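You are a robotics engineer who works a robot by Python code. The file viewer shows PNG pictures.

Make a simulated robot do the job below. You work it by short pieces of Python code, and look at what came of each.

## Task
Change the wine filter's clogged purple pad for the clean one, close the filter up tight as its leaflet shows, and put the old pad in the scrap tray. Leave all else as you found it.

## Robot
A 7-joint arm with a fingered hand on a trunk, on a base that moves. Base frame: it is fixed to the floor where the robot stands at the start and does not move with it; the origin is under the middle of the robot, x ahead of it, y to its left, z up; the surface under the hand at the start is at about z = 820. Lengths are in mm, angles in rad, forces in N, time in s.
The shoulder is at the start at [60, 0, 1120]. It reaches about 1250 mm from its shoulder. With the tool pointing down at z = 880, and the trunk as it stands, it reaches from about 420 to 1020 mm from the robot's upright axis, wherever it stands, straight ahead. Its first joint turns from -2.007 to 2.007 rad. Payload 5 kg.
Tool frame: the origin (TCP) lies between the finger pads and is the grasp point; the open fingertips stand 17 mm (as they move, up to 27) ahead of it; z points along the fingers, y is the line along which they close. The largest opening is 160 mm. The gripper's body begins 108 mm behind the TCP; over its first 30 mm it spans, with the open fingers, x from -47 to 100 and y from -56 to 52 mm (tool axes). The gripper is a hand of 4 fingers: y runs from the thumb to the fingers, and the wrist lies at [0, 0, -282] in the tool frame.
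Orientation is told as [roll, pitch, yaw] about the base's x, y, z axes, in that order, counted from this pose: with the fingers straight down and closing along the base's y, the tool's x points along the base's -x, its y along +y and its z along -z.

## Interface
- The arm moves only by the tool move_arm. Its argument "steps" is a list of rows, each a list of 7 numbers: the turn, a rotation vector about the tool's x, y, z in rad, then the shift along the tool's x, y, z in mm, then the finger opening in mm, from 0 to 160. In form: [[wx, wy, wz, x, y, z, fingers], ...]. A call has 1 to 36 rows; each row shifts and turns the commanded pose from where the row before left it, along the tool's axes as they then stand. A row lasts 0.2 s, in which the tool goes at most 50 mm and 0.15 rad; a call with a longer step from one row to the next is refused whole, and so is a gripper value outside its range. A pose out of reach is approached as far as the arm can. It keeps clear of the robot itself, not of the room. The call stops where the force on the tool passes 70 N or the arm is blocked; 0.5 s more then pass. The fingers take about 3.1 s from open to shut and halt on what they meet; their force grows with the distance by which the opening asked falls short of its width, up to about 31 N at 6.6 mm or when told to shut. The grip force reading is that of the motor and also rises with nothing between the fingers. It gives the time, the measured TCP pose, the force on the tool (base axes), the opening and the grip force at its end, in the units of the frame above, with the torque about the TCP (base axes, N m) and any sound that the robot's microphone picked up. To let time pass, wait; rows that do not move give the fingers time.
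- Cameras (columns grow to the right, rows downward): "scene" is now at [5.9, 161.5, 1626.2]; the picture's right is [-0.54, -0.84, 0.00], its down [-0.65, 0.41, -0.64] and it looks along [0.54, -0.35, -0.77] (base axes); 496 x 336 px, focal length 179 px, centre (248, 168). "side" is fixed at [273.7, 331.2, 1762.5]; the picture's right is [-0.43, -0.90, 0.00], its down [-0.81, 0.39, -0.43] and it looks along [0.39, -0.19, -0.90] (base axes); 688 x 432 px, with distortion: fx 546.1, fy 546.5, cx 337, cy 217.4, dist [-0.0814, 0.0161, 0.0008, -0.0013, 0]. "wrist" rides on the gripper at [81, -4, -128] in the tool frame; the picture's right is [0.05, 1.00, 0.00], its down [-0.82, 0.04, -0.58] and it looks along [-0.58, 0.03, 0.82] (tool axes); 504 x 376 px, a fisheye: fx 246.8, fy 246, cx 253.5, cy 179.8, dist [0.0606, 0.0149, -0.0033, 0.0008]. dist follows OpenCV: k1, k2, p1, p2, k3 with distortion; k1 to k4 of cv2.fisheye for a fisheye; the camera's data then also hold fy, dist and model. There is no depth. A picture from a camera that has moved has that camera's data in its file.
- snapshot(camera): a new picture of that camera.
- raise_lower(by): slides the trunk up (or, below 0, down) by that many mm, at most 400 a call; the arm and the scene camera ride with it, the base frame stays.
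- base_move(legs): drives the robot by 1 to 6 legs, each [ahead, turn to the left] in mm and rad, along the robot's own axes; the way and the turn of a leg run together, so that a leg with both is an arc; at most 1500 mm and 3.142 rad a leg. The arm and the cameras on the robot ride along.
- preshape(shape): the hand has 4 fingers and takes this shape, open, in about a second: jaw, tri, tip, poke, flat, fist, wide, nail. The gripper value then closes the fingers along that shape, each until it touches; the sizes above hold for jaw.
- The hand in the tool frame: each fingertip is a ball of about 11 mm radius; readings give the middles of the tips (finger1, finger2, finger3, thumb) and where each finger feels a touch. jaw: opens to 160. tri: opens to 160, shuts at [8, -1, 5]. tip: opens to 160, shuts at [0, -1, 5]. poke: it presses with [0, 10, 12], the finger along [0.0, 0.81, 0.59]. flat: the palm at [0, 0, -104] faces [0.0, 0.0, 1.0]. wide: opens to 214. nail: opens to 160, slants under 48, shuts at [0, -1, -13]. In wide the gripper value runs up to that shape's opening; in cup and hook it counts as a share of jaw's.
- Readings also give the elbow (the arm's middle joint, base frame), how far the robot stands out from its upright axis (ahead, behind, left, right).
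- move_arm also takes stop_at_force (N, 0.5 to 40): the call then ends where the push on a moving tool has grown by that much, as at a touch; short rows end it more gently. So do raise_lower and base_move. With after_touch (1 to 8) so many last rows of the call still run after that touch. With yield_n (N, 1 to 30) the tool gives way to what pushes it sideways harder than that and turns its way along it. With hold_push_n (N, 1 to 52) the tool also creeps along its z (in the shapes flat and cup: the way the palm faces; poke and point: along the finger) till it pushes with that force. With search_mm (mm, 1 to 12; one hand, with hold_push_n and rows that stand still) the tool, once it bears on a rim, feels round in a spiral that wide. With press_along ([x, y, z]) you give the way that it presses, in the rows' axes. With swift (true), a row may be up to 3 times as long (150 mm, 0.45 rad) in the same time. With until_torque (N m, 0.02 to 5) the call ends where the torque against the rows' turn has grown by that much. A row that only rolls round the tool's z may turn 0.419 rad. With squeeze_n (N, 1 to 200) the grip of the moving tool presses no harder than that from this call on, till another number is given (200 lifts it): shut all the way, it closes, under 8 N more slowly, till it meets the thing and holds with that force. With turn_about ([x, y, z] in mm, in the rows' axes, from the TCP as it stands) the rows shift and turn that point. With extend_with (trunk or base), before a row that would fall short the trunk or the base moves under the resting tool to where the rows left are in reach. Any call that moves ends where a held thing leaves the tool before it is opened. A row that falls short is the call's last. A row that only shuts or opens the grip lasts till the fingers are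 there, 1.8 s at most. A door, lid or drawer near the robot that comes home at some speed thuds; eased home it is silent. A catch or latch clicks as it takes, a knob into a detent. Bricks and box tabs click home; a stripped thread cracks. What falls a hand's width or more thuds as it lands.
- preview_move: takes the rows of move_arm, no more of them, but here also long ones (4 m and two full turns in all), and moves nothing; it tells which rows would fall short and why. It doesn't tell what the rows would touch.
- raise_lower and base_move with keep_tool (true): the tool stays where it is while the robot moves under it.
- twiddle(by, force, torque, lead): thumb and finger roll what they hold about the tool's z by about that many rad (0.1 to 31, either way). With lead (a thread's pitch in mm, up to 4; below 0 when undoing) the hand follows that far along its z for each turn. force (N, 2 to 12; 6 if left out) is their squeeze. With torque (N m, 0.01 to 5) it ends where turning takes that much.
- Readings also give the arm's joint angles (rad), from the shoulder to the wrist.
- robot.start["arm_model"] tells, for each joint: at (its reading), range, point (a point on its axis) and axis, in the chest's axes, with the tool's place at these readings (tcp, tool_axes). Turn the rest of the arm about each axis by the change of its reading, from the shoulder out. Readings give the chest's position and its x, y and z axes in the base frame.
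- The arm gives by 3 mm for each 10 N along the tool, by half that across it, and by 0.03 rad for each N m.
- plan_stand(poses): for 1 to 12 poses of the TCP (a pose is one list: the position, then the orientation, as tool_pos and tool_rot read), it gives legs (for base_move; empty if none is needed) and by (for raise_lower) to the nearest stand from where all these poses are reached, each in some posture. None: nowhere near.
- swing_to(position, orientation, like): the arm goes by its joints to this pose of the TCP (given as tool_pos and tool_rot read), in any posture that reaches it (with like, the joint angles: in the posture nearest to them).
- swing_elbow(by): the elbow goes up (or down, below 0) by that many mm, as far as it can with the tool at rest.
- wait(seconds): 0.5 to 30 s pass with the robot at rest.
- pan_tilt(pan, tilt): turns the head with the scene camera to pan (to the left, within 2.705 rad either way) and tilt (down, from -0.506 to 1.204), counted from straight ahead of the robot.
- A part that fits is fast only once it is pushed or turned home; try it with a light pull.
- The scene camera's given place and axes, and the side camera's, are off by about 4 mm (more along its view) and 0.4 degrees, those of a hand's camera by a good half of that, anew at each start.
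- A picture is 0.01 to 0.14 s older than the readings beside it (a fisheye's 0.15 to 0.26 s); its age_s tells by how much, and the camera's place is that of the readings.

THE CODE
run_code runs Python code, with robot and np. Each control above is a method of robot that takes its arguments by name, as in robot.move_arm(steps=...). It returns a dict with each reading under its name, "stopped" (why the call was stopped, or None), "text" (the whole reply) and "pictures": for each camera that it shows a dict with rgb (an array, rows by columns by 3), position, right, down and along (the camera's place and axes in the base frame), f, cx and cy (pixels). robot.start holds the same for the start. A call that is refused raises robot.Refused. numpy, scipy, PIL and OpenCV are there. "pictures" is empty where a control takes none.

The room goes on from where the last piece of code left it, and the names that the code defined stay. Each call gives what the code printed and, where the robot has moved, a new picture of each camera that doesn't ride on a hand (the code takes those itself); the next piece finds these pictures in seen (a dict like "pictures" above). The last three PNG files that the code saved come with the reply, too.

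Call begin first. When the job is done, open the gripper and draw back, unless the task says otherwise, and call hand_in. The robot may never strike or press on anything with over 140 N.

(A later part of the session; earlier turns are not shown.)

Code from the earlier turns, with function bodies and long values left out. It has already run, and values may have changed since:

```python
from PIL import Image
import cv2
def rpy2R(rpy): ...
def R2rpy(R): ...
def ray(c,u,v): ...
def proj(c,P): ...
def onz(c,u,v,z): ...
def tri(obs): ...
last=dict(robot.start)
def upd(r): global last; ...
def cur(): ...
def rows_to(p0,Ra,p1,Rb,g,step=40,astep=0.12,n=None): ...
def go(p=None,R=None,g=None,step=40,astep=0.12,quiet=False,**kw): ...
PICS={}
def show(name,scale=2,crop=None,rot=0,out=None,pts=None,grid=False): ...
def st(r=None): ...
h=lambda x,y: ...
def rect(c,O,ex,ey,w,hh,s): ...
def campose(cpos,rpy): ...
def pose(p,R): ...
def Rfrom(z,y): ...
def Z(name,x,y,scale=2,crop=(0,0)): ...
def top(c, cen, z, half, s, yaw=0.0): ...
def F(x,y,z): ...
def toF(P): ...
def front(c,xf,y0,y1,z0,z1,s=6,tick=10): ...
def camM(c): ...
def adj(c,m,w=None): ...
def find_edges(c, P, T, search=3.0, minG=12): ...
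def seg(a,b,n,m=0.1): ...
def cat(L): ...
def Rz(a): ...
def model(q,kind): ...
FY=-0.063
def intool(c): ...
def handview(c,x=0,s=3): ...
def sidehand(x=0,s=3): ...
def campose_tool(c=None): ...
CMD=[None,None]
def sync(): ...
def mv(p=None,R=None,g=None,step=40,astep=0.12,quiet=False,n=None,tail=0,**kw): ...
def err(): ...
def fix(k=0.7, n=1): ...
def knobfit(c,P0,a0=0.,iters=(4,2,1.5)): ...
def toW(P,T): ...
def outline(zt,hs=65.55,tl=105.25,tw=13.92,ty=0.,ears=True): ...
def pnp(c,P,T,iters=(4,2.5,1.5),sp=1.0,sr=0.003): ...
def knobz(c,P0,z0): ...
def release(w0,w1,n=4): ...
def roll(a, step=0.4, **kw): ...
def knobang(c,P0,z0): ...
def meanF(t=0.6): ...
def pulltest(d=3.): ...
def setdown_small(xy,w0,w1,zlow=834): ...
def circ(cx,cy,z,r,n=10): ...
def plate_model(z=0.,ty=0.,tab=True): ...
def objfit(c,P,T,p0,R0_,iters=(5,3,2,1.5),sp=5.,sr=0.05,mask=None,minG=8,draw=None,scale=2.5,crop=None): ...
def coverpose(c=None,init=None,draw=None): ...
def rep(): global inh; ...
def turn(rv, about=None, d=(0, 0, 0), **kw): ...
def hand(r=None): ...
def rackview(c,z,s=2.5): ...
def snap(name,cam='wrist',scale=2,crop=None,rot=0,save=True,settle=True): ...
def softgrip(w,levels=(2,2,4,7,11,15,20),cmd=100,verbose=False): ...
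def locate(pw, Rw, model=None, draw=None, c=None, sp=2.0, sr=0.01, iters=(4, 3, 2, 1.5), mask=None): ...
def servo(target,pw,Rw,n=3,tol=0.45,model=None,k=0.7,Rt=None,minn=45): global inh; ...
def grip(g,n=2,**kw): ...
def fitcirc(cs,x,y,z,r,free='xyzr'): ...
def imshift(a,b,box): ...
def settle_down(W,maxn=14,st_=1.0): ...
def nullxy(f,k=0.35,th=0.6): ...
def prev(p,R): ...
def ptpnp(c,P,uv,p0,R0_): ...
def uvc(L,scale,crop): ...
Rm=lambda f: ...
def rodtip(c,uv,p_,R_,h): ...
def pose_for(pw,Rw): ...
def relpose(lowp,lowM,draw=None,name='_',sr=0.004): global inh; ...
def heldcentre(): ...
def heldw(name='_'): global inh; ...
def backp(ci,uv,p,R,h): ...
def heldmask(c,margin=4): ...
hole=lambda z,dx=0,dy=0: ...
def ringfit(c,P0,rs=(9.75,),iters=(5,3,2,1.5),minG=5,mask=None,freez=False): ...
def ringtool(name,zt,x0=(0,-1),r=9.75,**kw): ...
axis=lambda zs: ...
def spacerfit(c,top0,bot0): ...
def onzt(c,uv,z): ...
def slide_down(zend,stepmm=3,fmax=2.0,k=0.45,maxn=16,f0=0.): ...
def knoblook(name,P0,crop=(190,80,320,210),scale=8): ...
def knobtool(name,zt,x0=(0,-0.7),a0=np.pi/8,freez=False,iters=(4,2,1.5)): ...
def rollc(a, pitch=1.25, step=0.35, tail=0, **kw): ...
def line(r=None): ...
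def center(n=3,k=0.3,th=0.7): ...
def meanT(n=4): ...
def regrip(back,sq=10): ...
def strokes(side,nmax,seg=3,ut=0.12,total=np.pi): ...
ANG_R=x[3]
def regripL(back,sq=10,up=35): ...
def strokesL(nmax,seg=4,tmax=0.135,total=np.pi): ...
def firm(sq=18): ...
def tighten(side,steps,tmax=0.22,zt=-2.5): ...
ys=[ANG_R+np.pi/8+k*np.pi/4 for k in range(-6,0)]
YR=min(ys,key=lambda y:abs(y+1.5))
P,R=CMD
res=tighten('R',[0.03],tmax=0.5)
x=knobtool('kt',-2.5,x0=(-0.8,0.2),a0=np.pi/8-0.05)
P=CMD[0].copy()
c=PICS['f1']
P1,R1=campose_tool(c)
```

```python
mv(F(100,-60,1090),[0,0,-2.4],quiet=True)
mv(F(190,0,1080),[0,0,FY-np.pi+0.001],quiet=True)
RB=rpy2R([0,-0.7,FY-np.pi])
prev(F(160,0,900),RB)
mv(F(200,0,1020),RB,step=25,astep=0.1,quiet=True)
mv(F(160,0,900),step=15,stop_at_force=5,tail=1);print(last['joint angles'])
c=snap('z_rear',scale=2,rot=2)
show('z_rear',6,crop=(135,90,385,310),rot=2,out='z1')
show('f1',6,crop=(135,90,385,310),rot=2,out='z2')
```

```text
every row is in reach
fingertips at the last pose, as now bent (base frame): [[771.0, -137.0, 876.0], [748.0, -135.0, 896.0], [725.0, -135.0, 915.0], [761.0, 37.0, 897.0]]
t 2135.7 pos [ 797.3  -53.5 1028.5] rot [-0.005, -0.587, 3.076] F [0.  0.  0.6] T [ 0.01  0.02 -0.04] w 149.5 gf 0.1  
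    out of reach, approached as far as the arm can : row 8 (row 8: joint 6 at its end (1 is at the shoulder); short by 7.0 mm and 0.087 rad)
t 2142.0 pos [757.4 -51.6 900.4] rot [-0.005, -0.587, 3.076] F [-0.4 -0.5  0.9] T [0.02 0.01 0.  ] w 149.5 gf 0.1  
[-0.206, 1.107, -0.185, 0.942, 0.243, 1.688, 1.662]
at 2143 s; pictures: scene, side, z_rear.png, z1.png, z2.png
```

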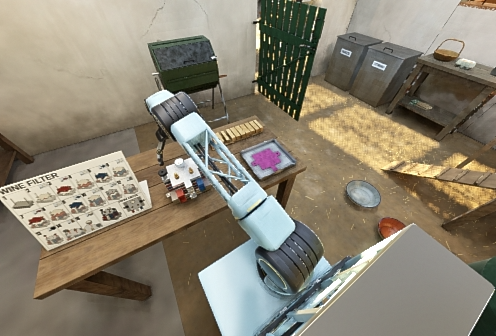

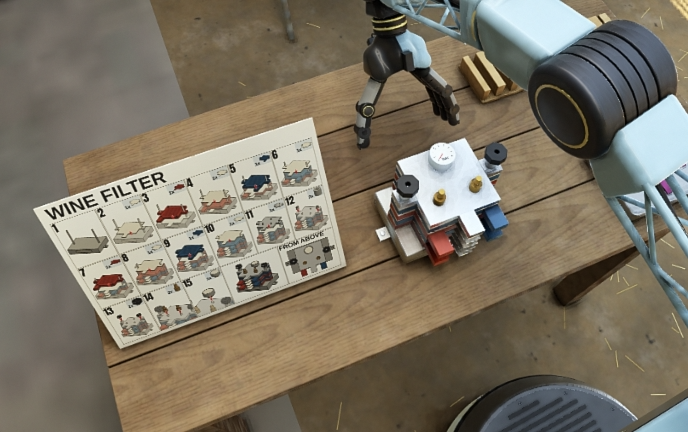

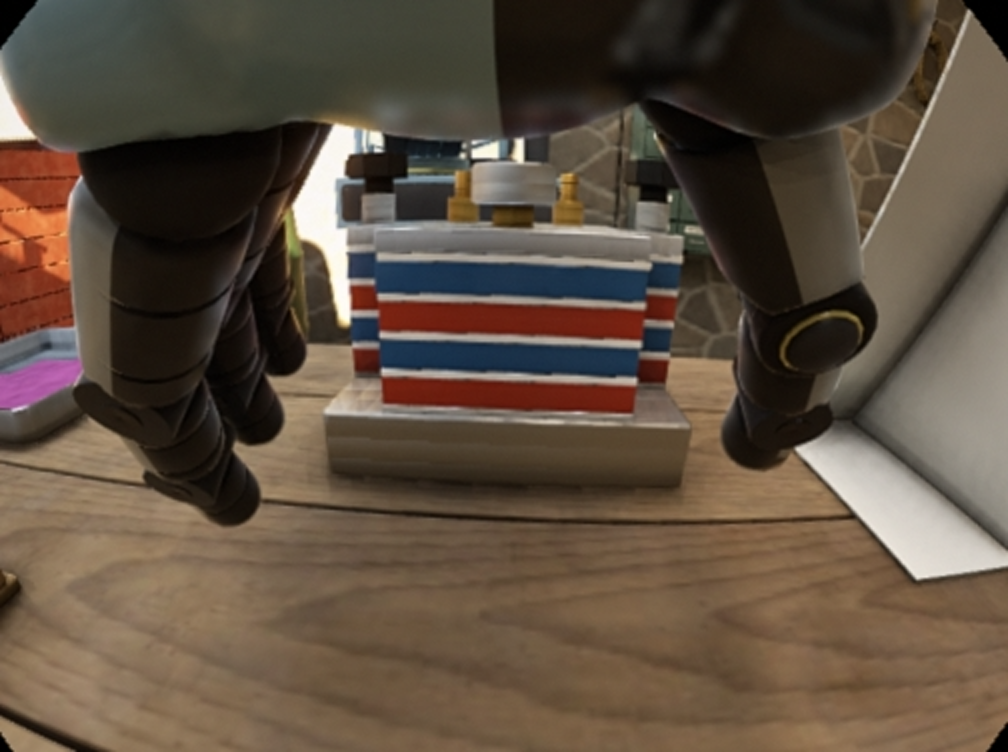

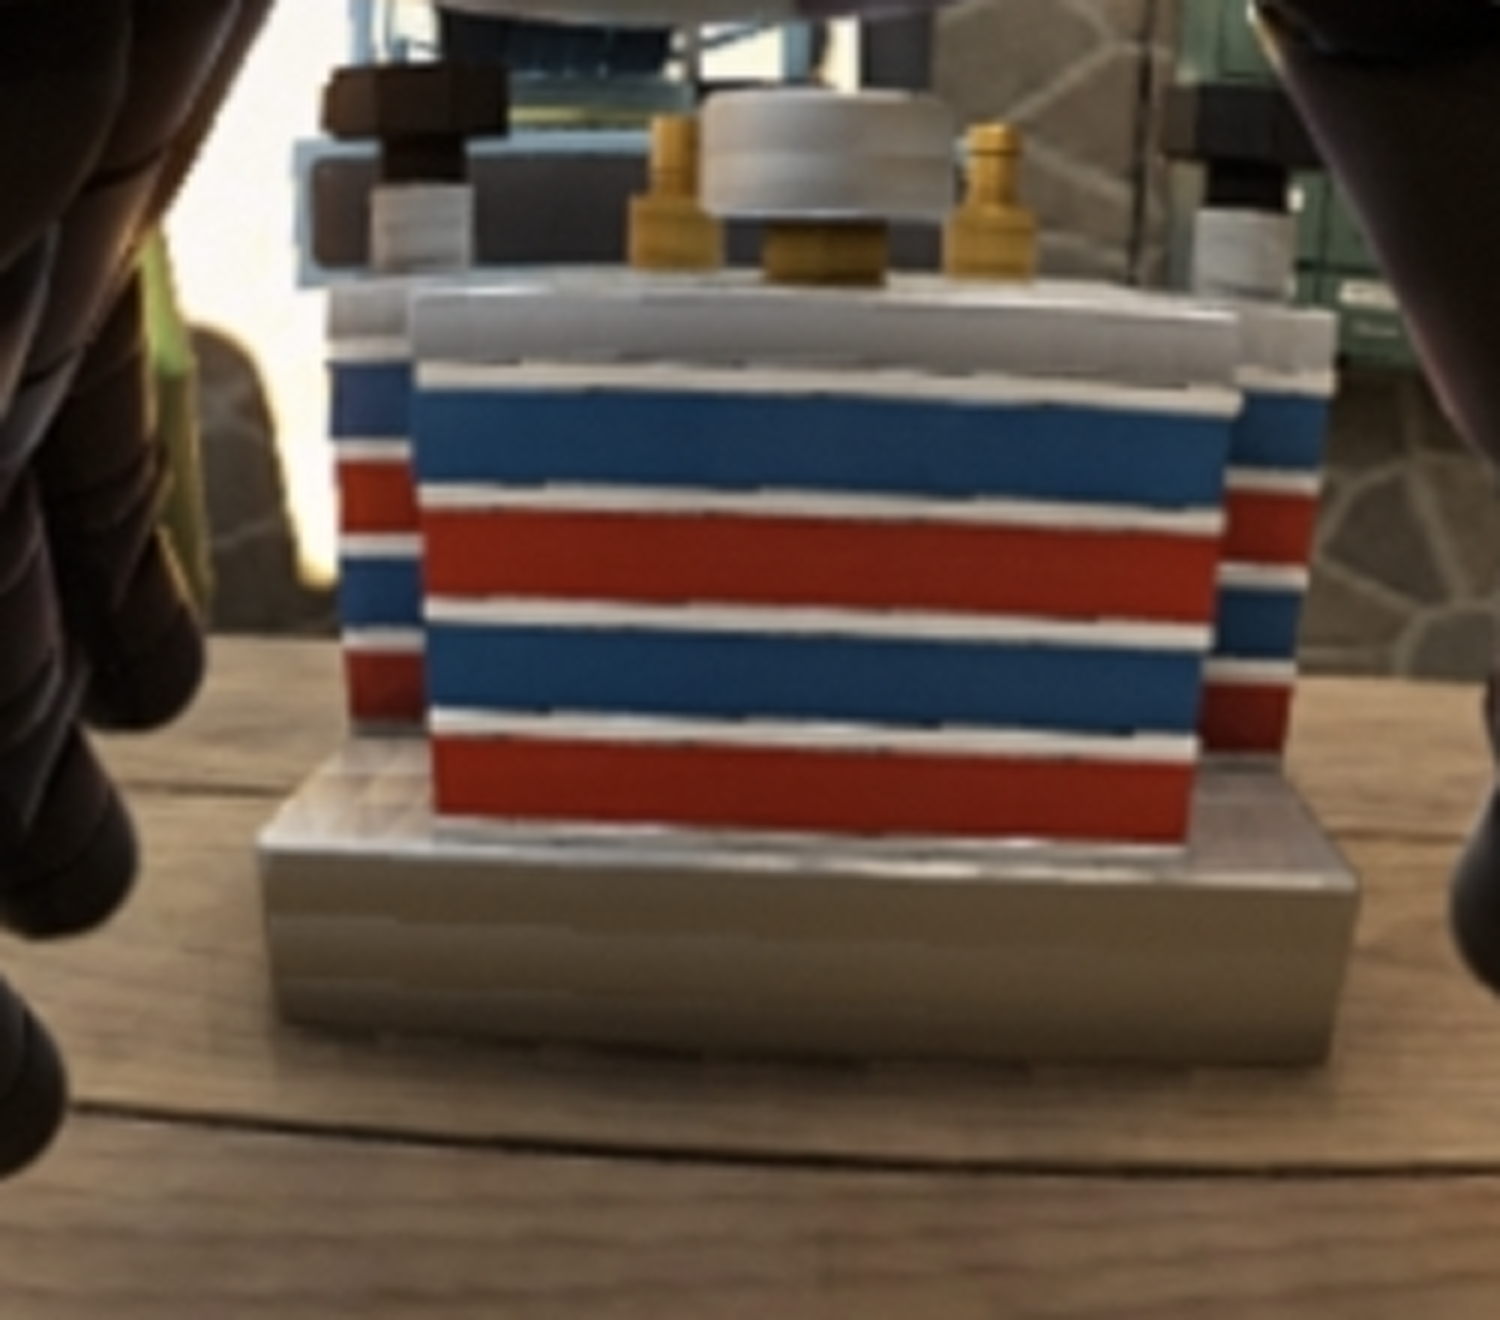

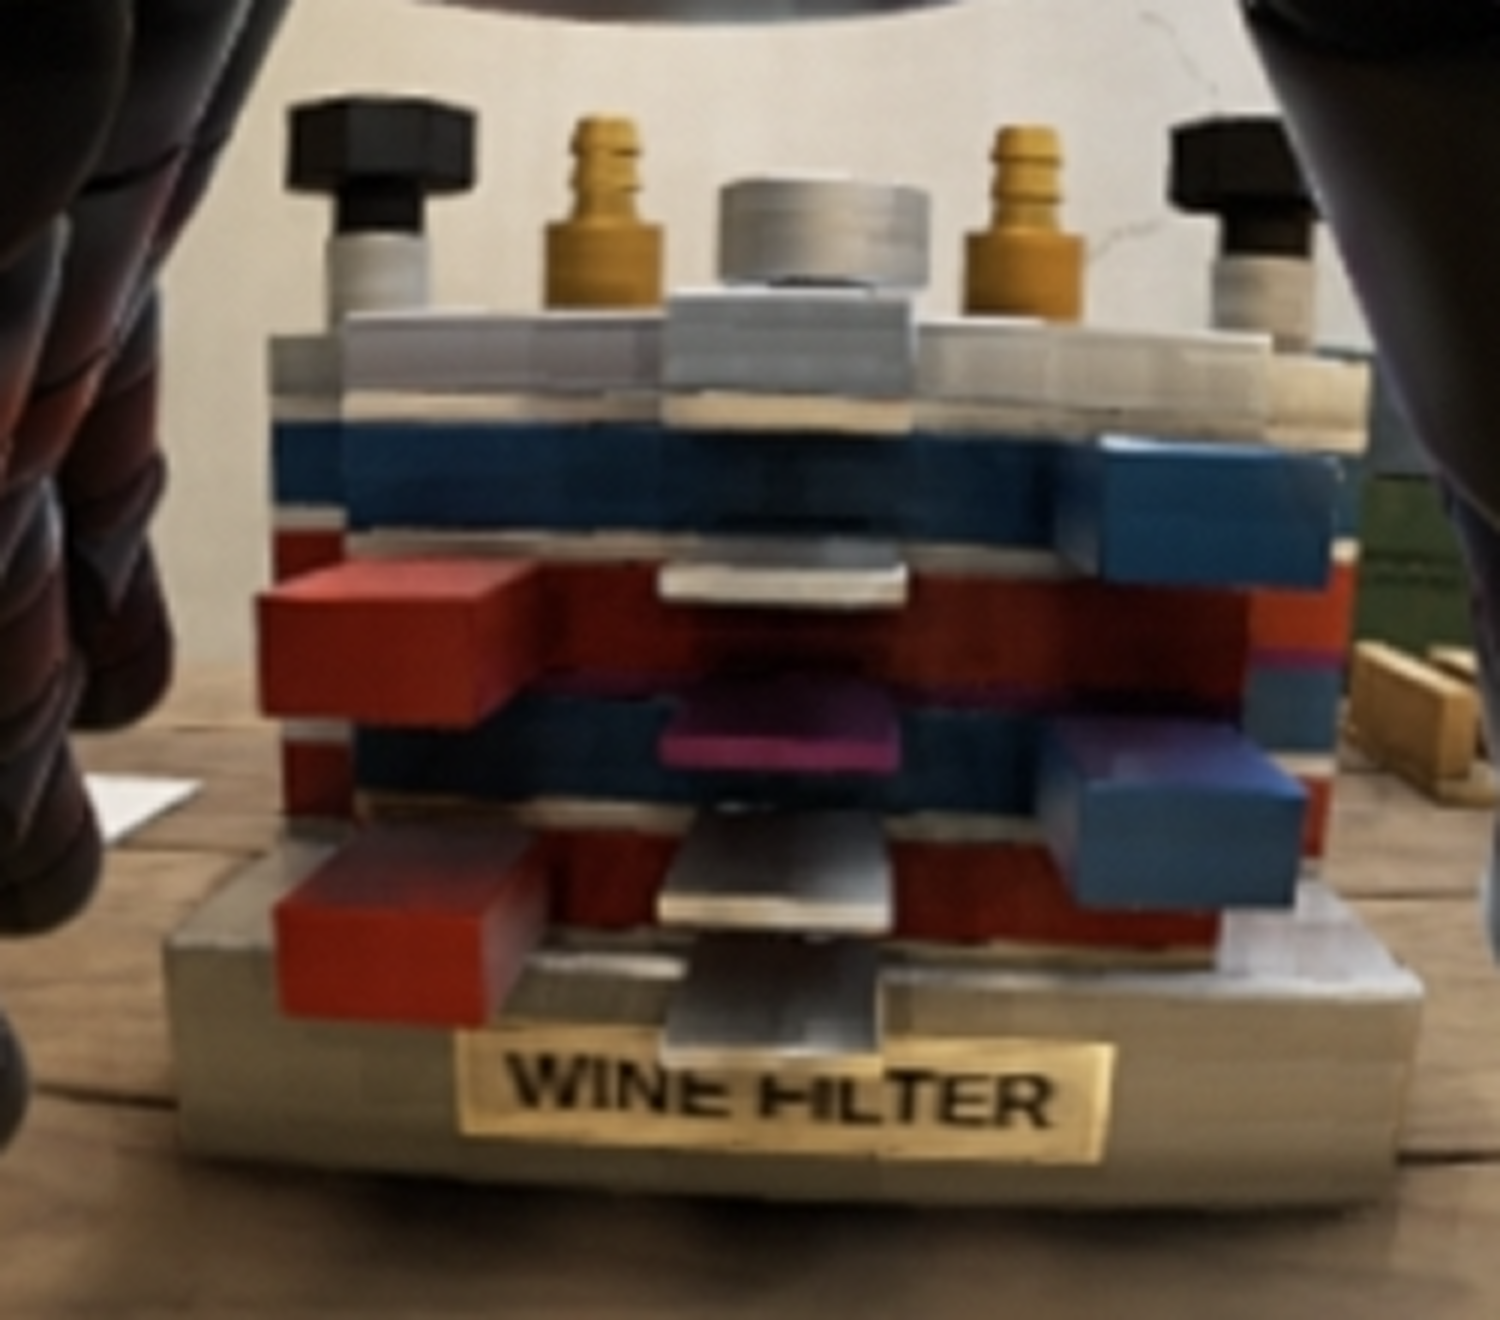

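```python
mv(F(190,0,1020),step=20,quiet=True)
mv(F(150,0,1090),[0,0,FY-np.pi+0.001],quiet=True)
mv(F(50,-20,1090),[0,0,-1.6],quiet=True)
P0,R0_=campose_tool(PICS['c2']);print(R2rpy(R0_))
mv(P0+[0,0,35],R0_,quiet=True)
mv(P0,step=15,tail=1)
c=snap('z_top',save=False)
im=np.concatenate([cv2.resize(np.ascontiguousarray(x['rgb'][20:220,140:370]),None,fx=3.4,fy=3.4,interpolation=cv2.INTER_CUBIC) for x in (PICS['c2'],c)],1)
Image.fromarray(im).save('cmp.png')
mv(P0+[0,0,70],step=20,quiet=True)
mv([450,-200,1130],[0,0,0],quiet=False)
c=snap('sd',cam='side',save=False)
im=np.concatenate([cv2.resize(np.ascontiguousarray(x['rgb']),None,fx=1.6,fy=1.6,interpolation=cv2.INTER_CUBIC) for x in (robot.start['pictures']['side'],c)],0)
Image.fromarray(im).save('cmp2.png')
```

```text
[-0.    0.    0.75]
t 2154.5 pos [ 556.2  -41.4 1051.1] rot [0.0, 0.003, 0.756] F [-0.2  0.5 -0.9] T [0.02 0.   0.01] w 149.5 gf 0.0  
t 2158.1 pos [ 450.8 -200.1 1130.2] rot [-0.006, -0.002, 0.003] F [-0.3 -0.3 -1.4] T [-0.02  0.01  0.01] w 149.5 gf 0.1
at 2158 s; pictures: scene, side, cmp.png, cmp2.png
```

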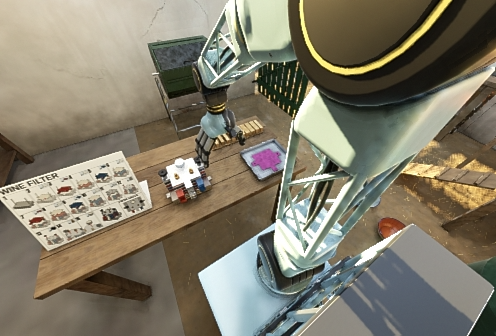

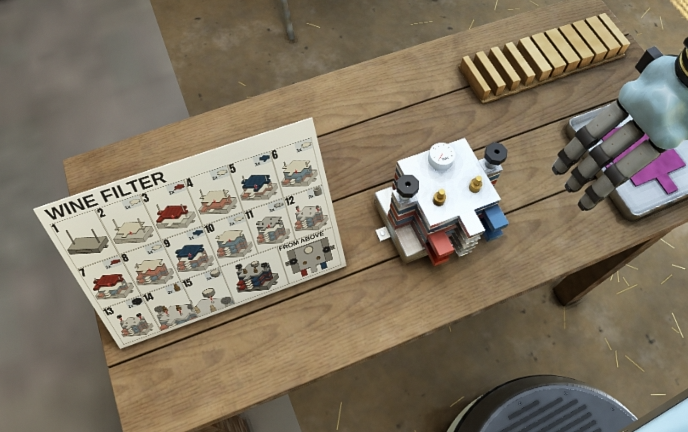

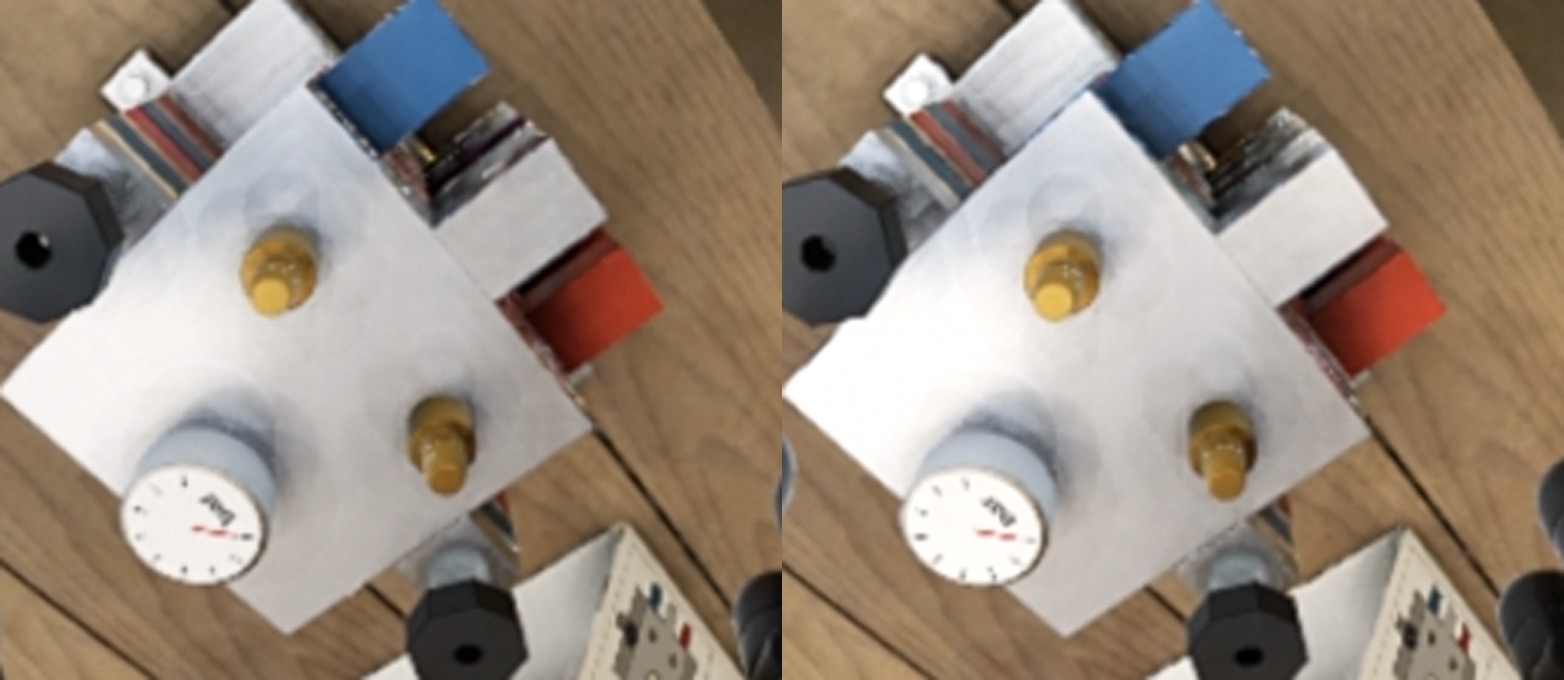

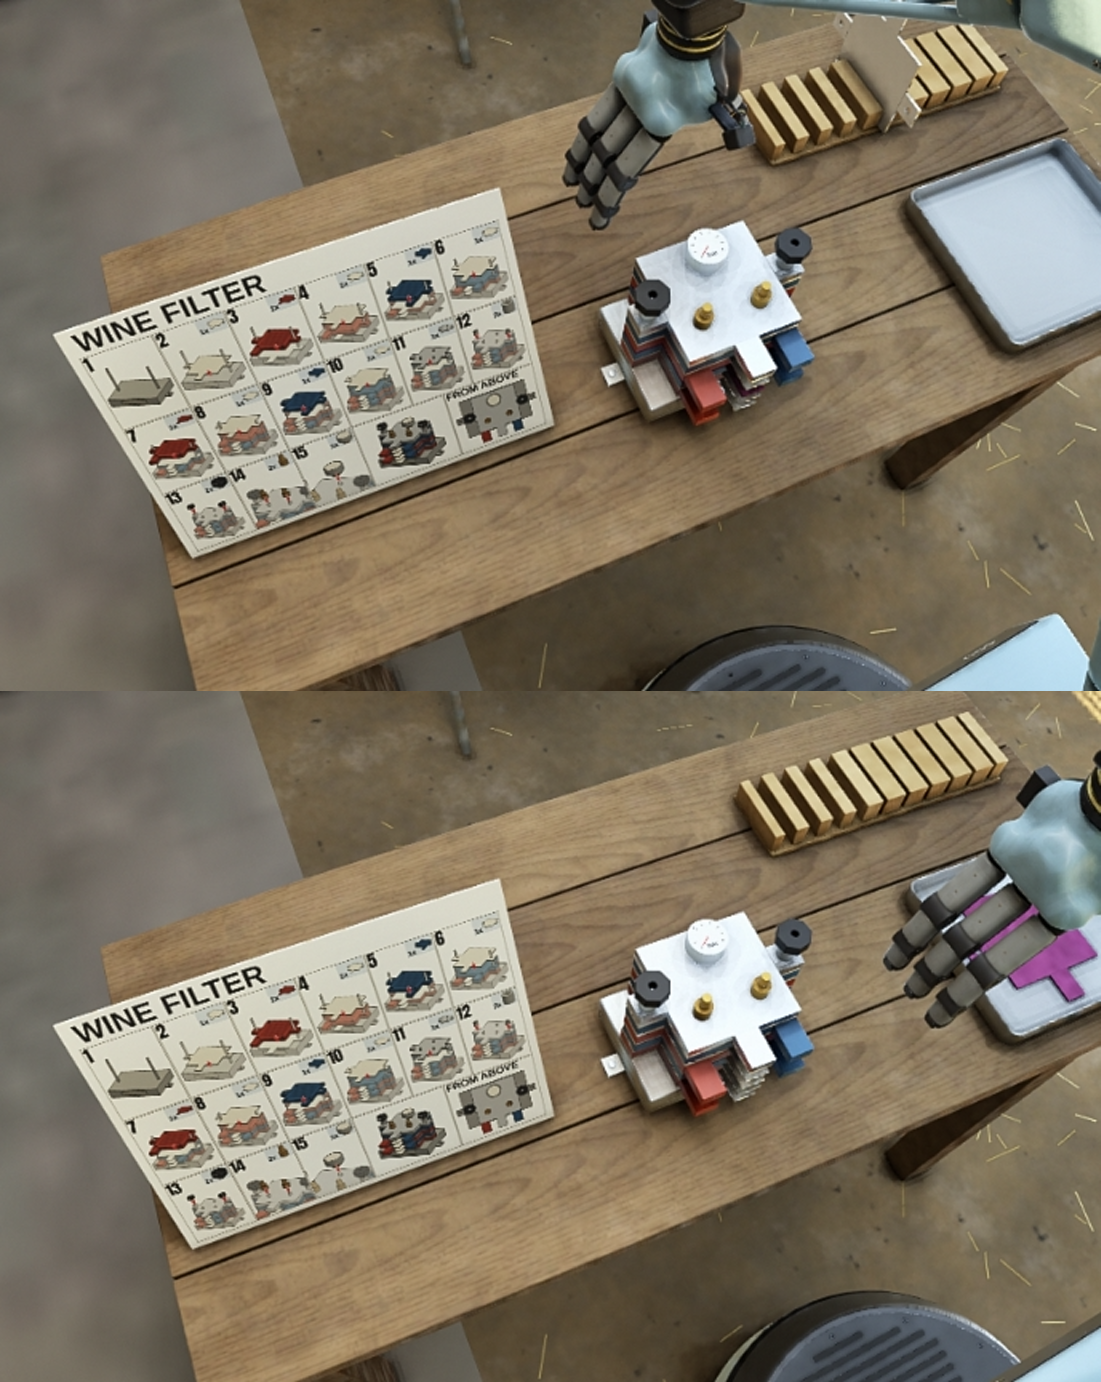

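Request:
hand_in()

```text
Handed in.
```

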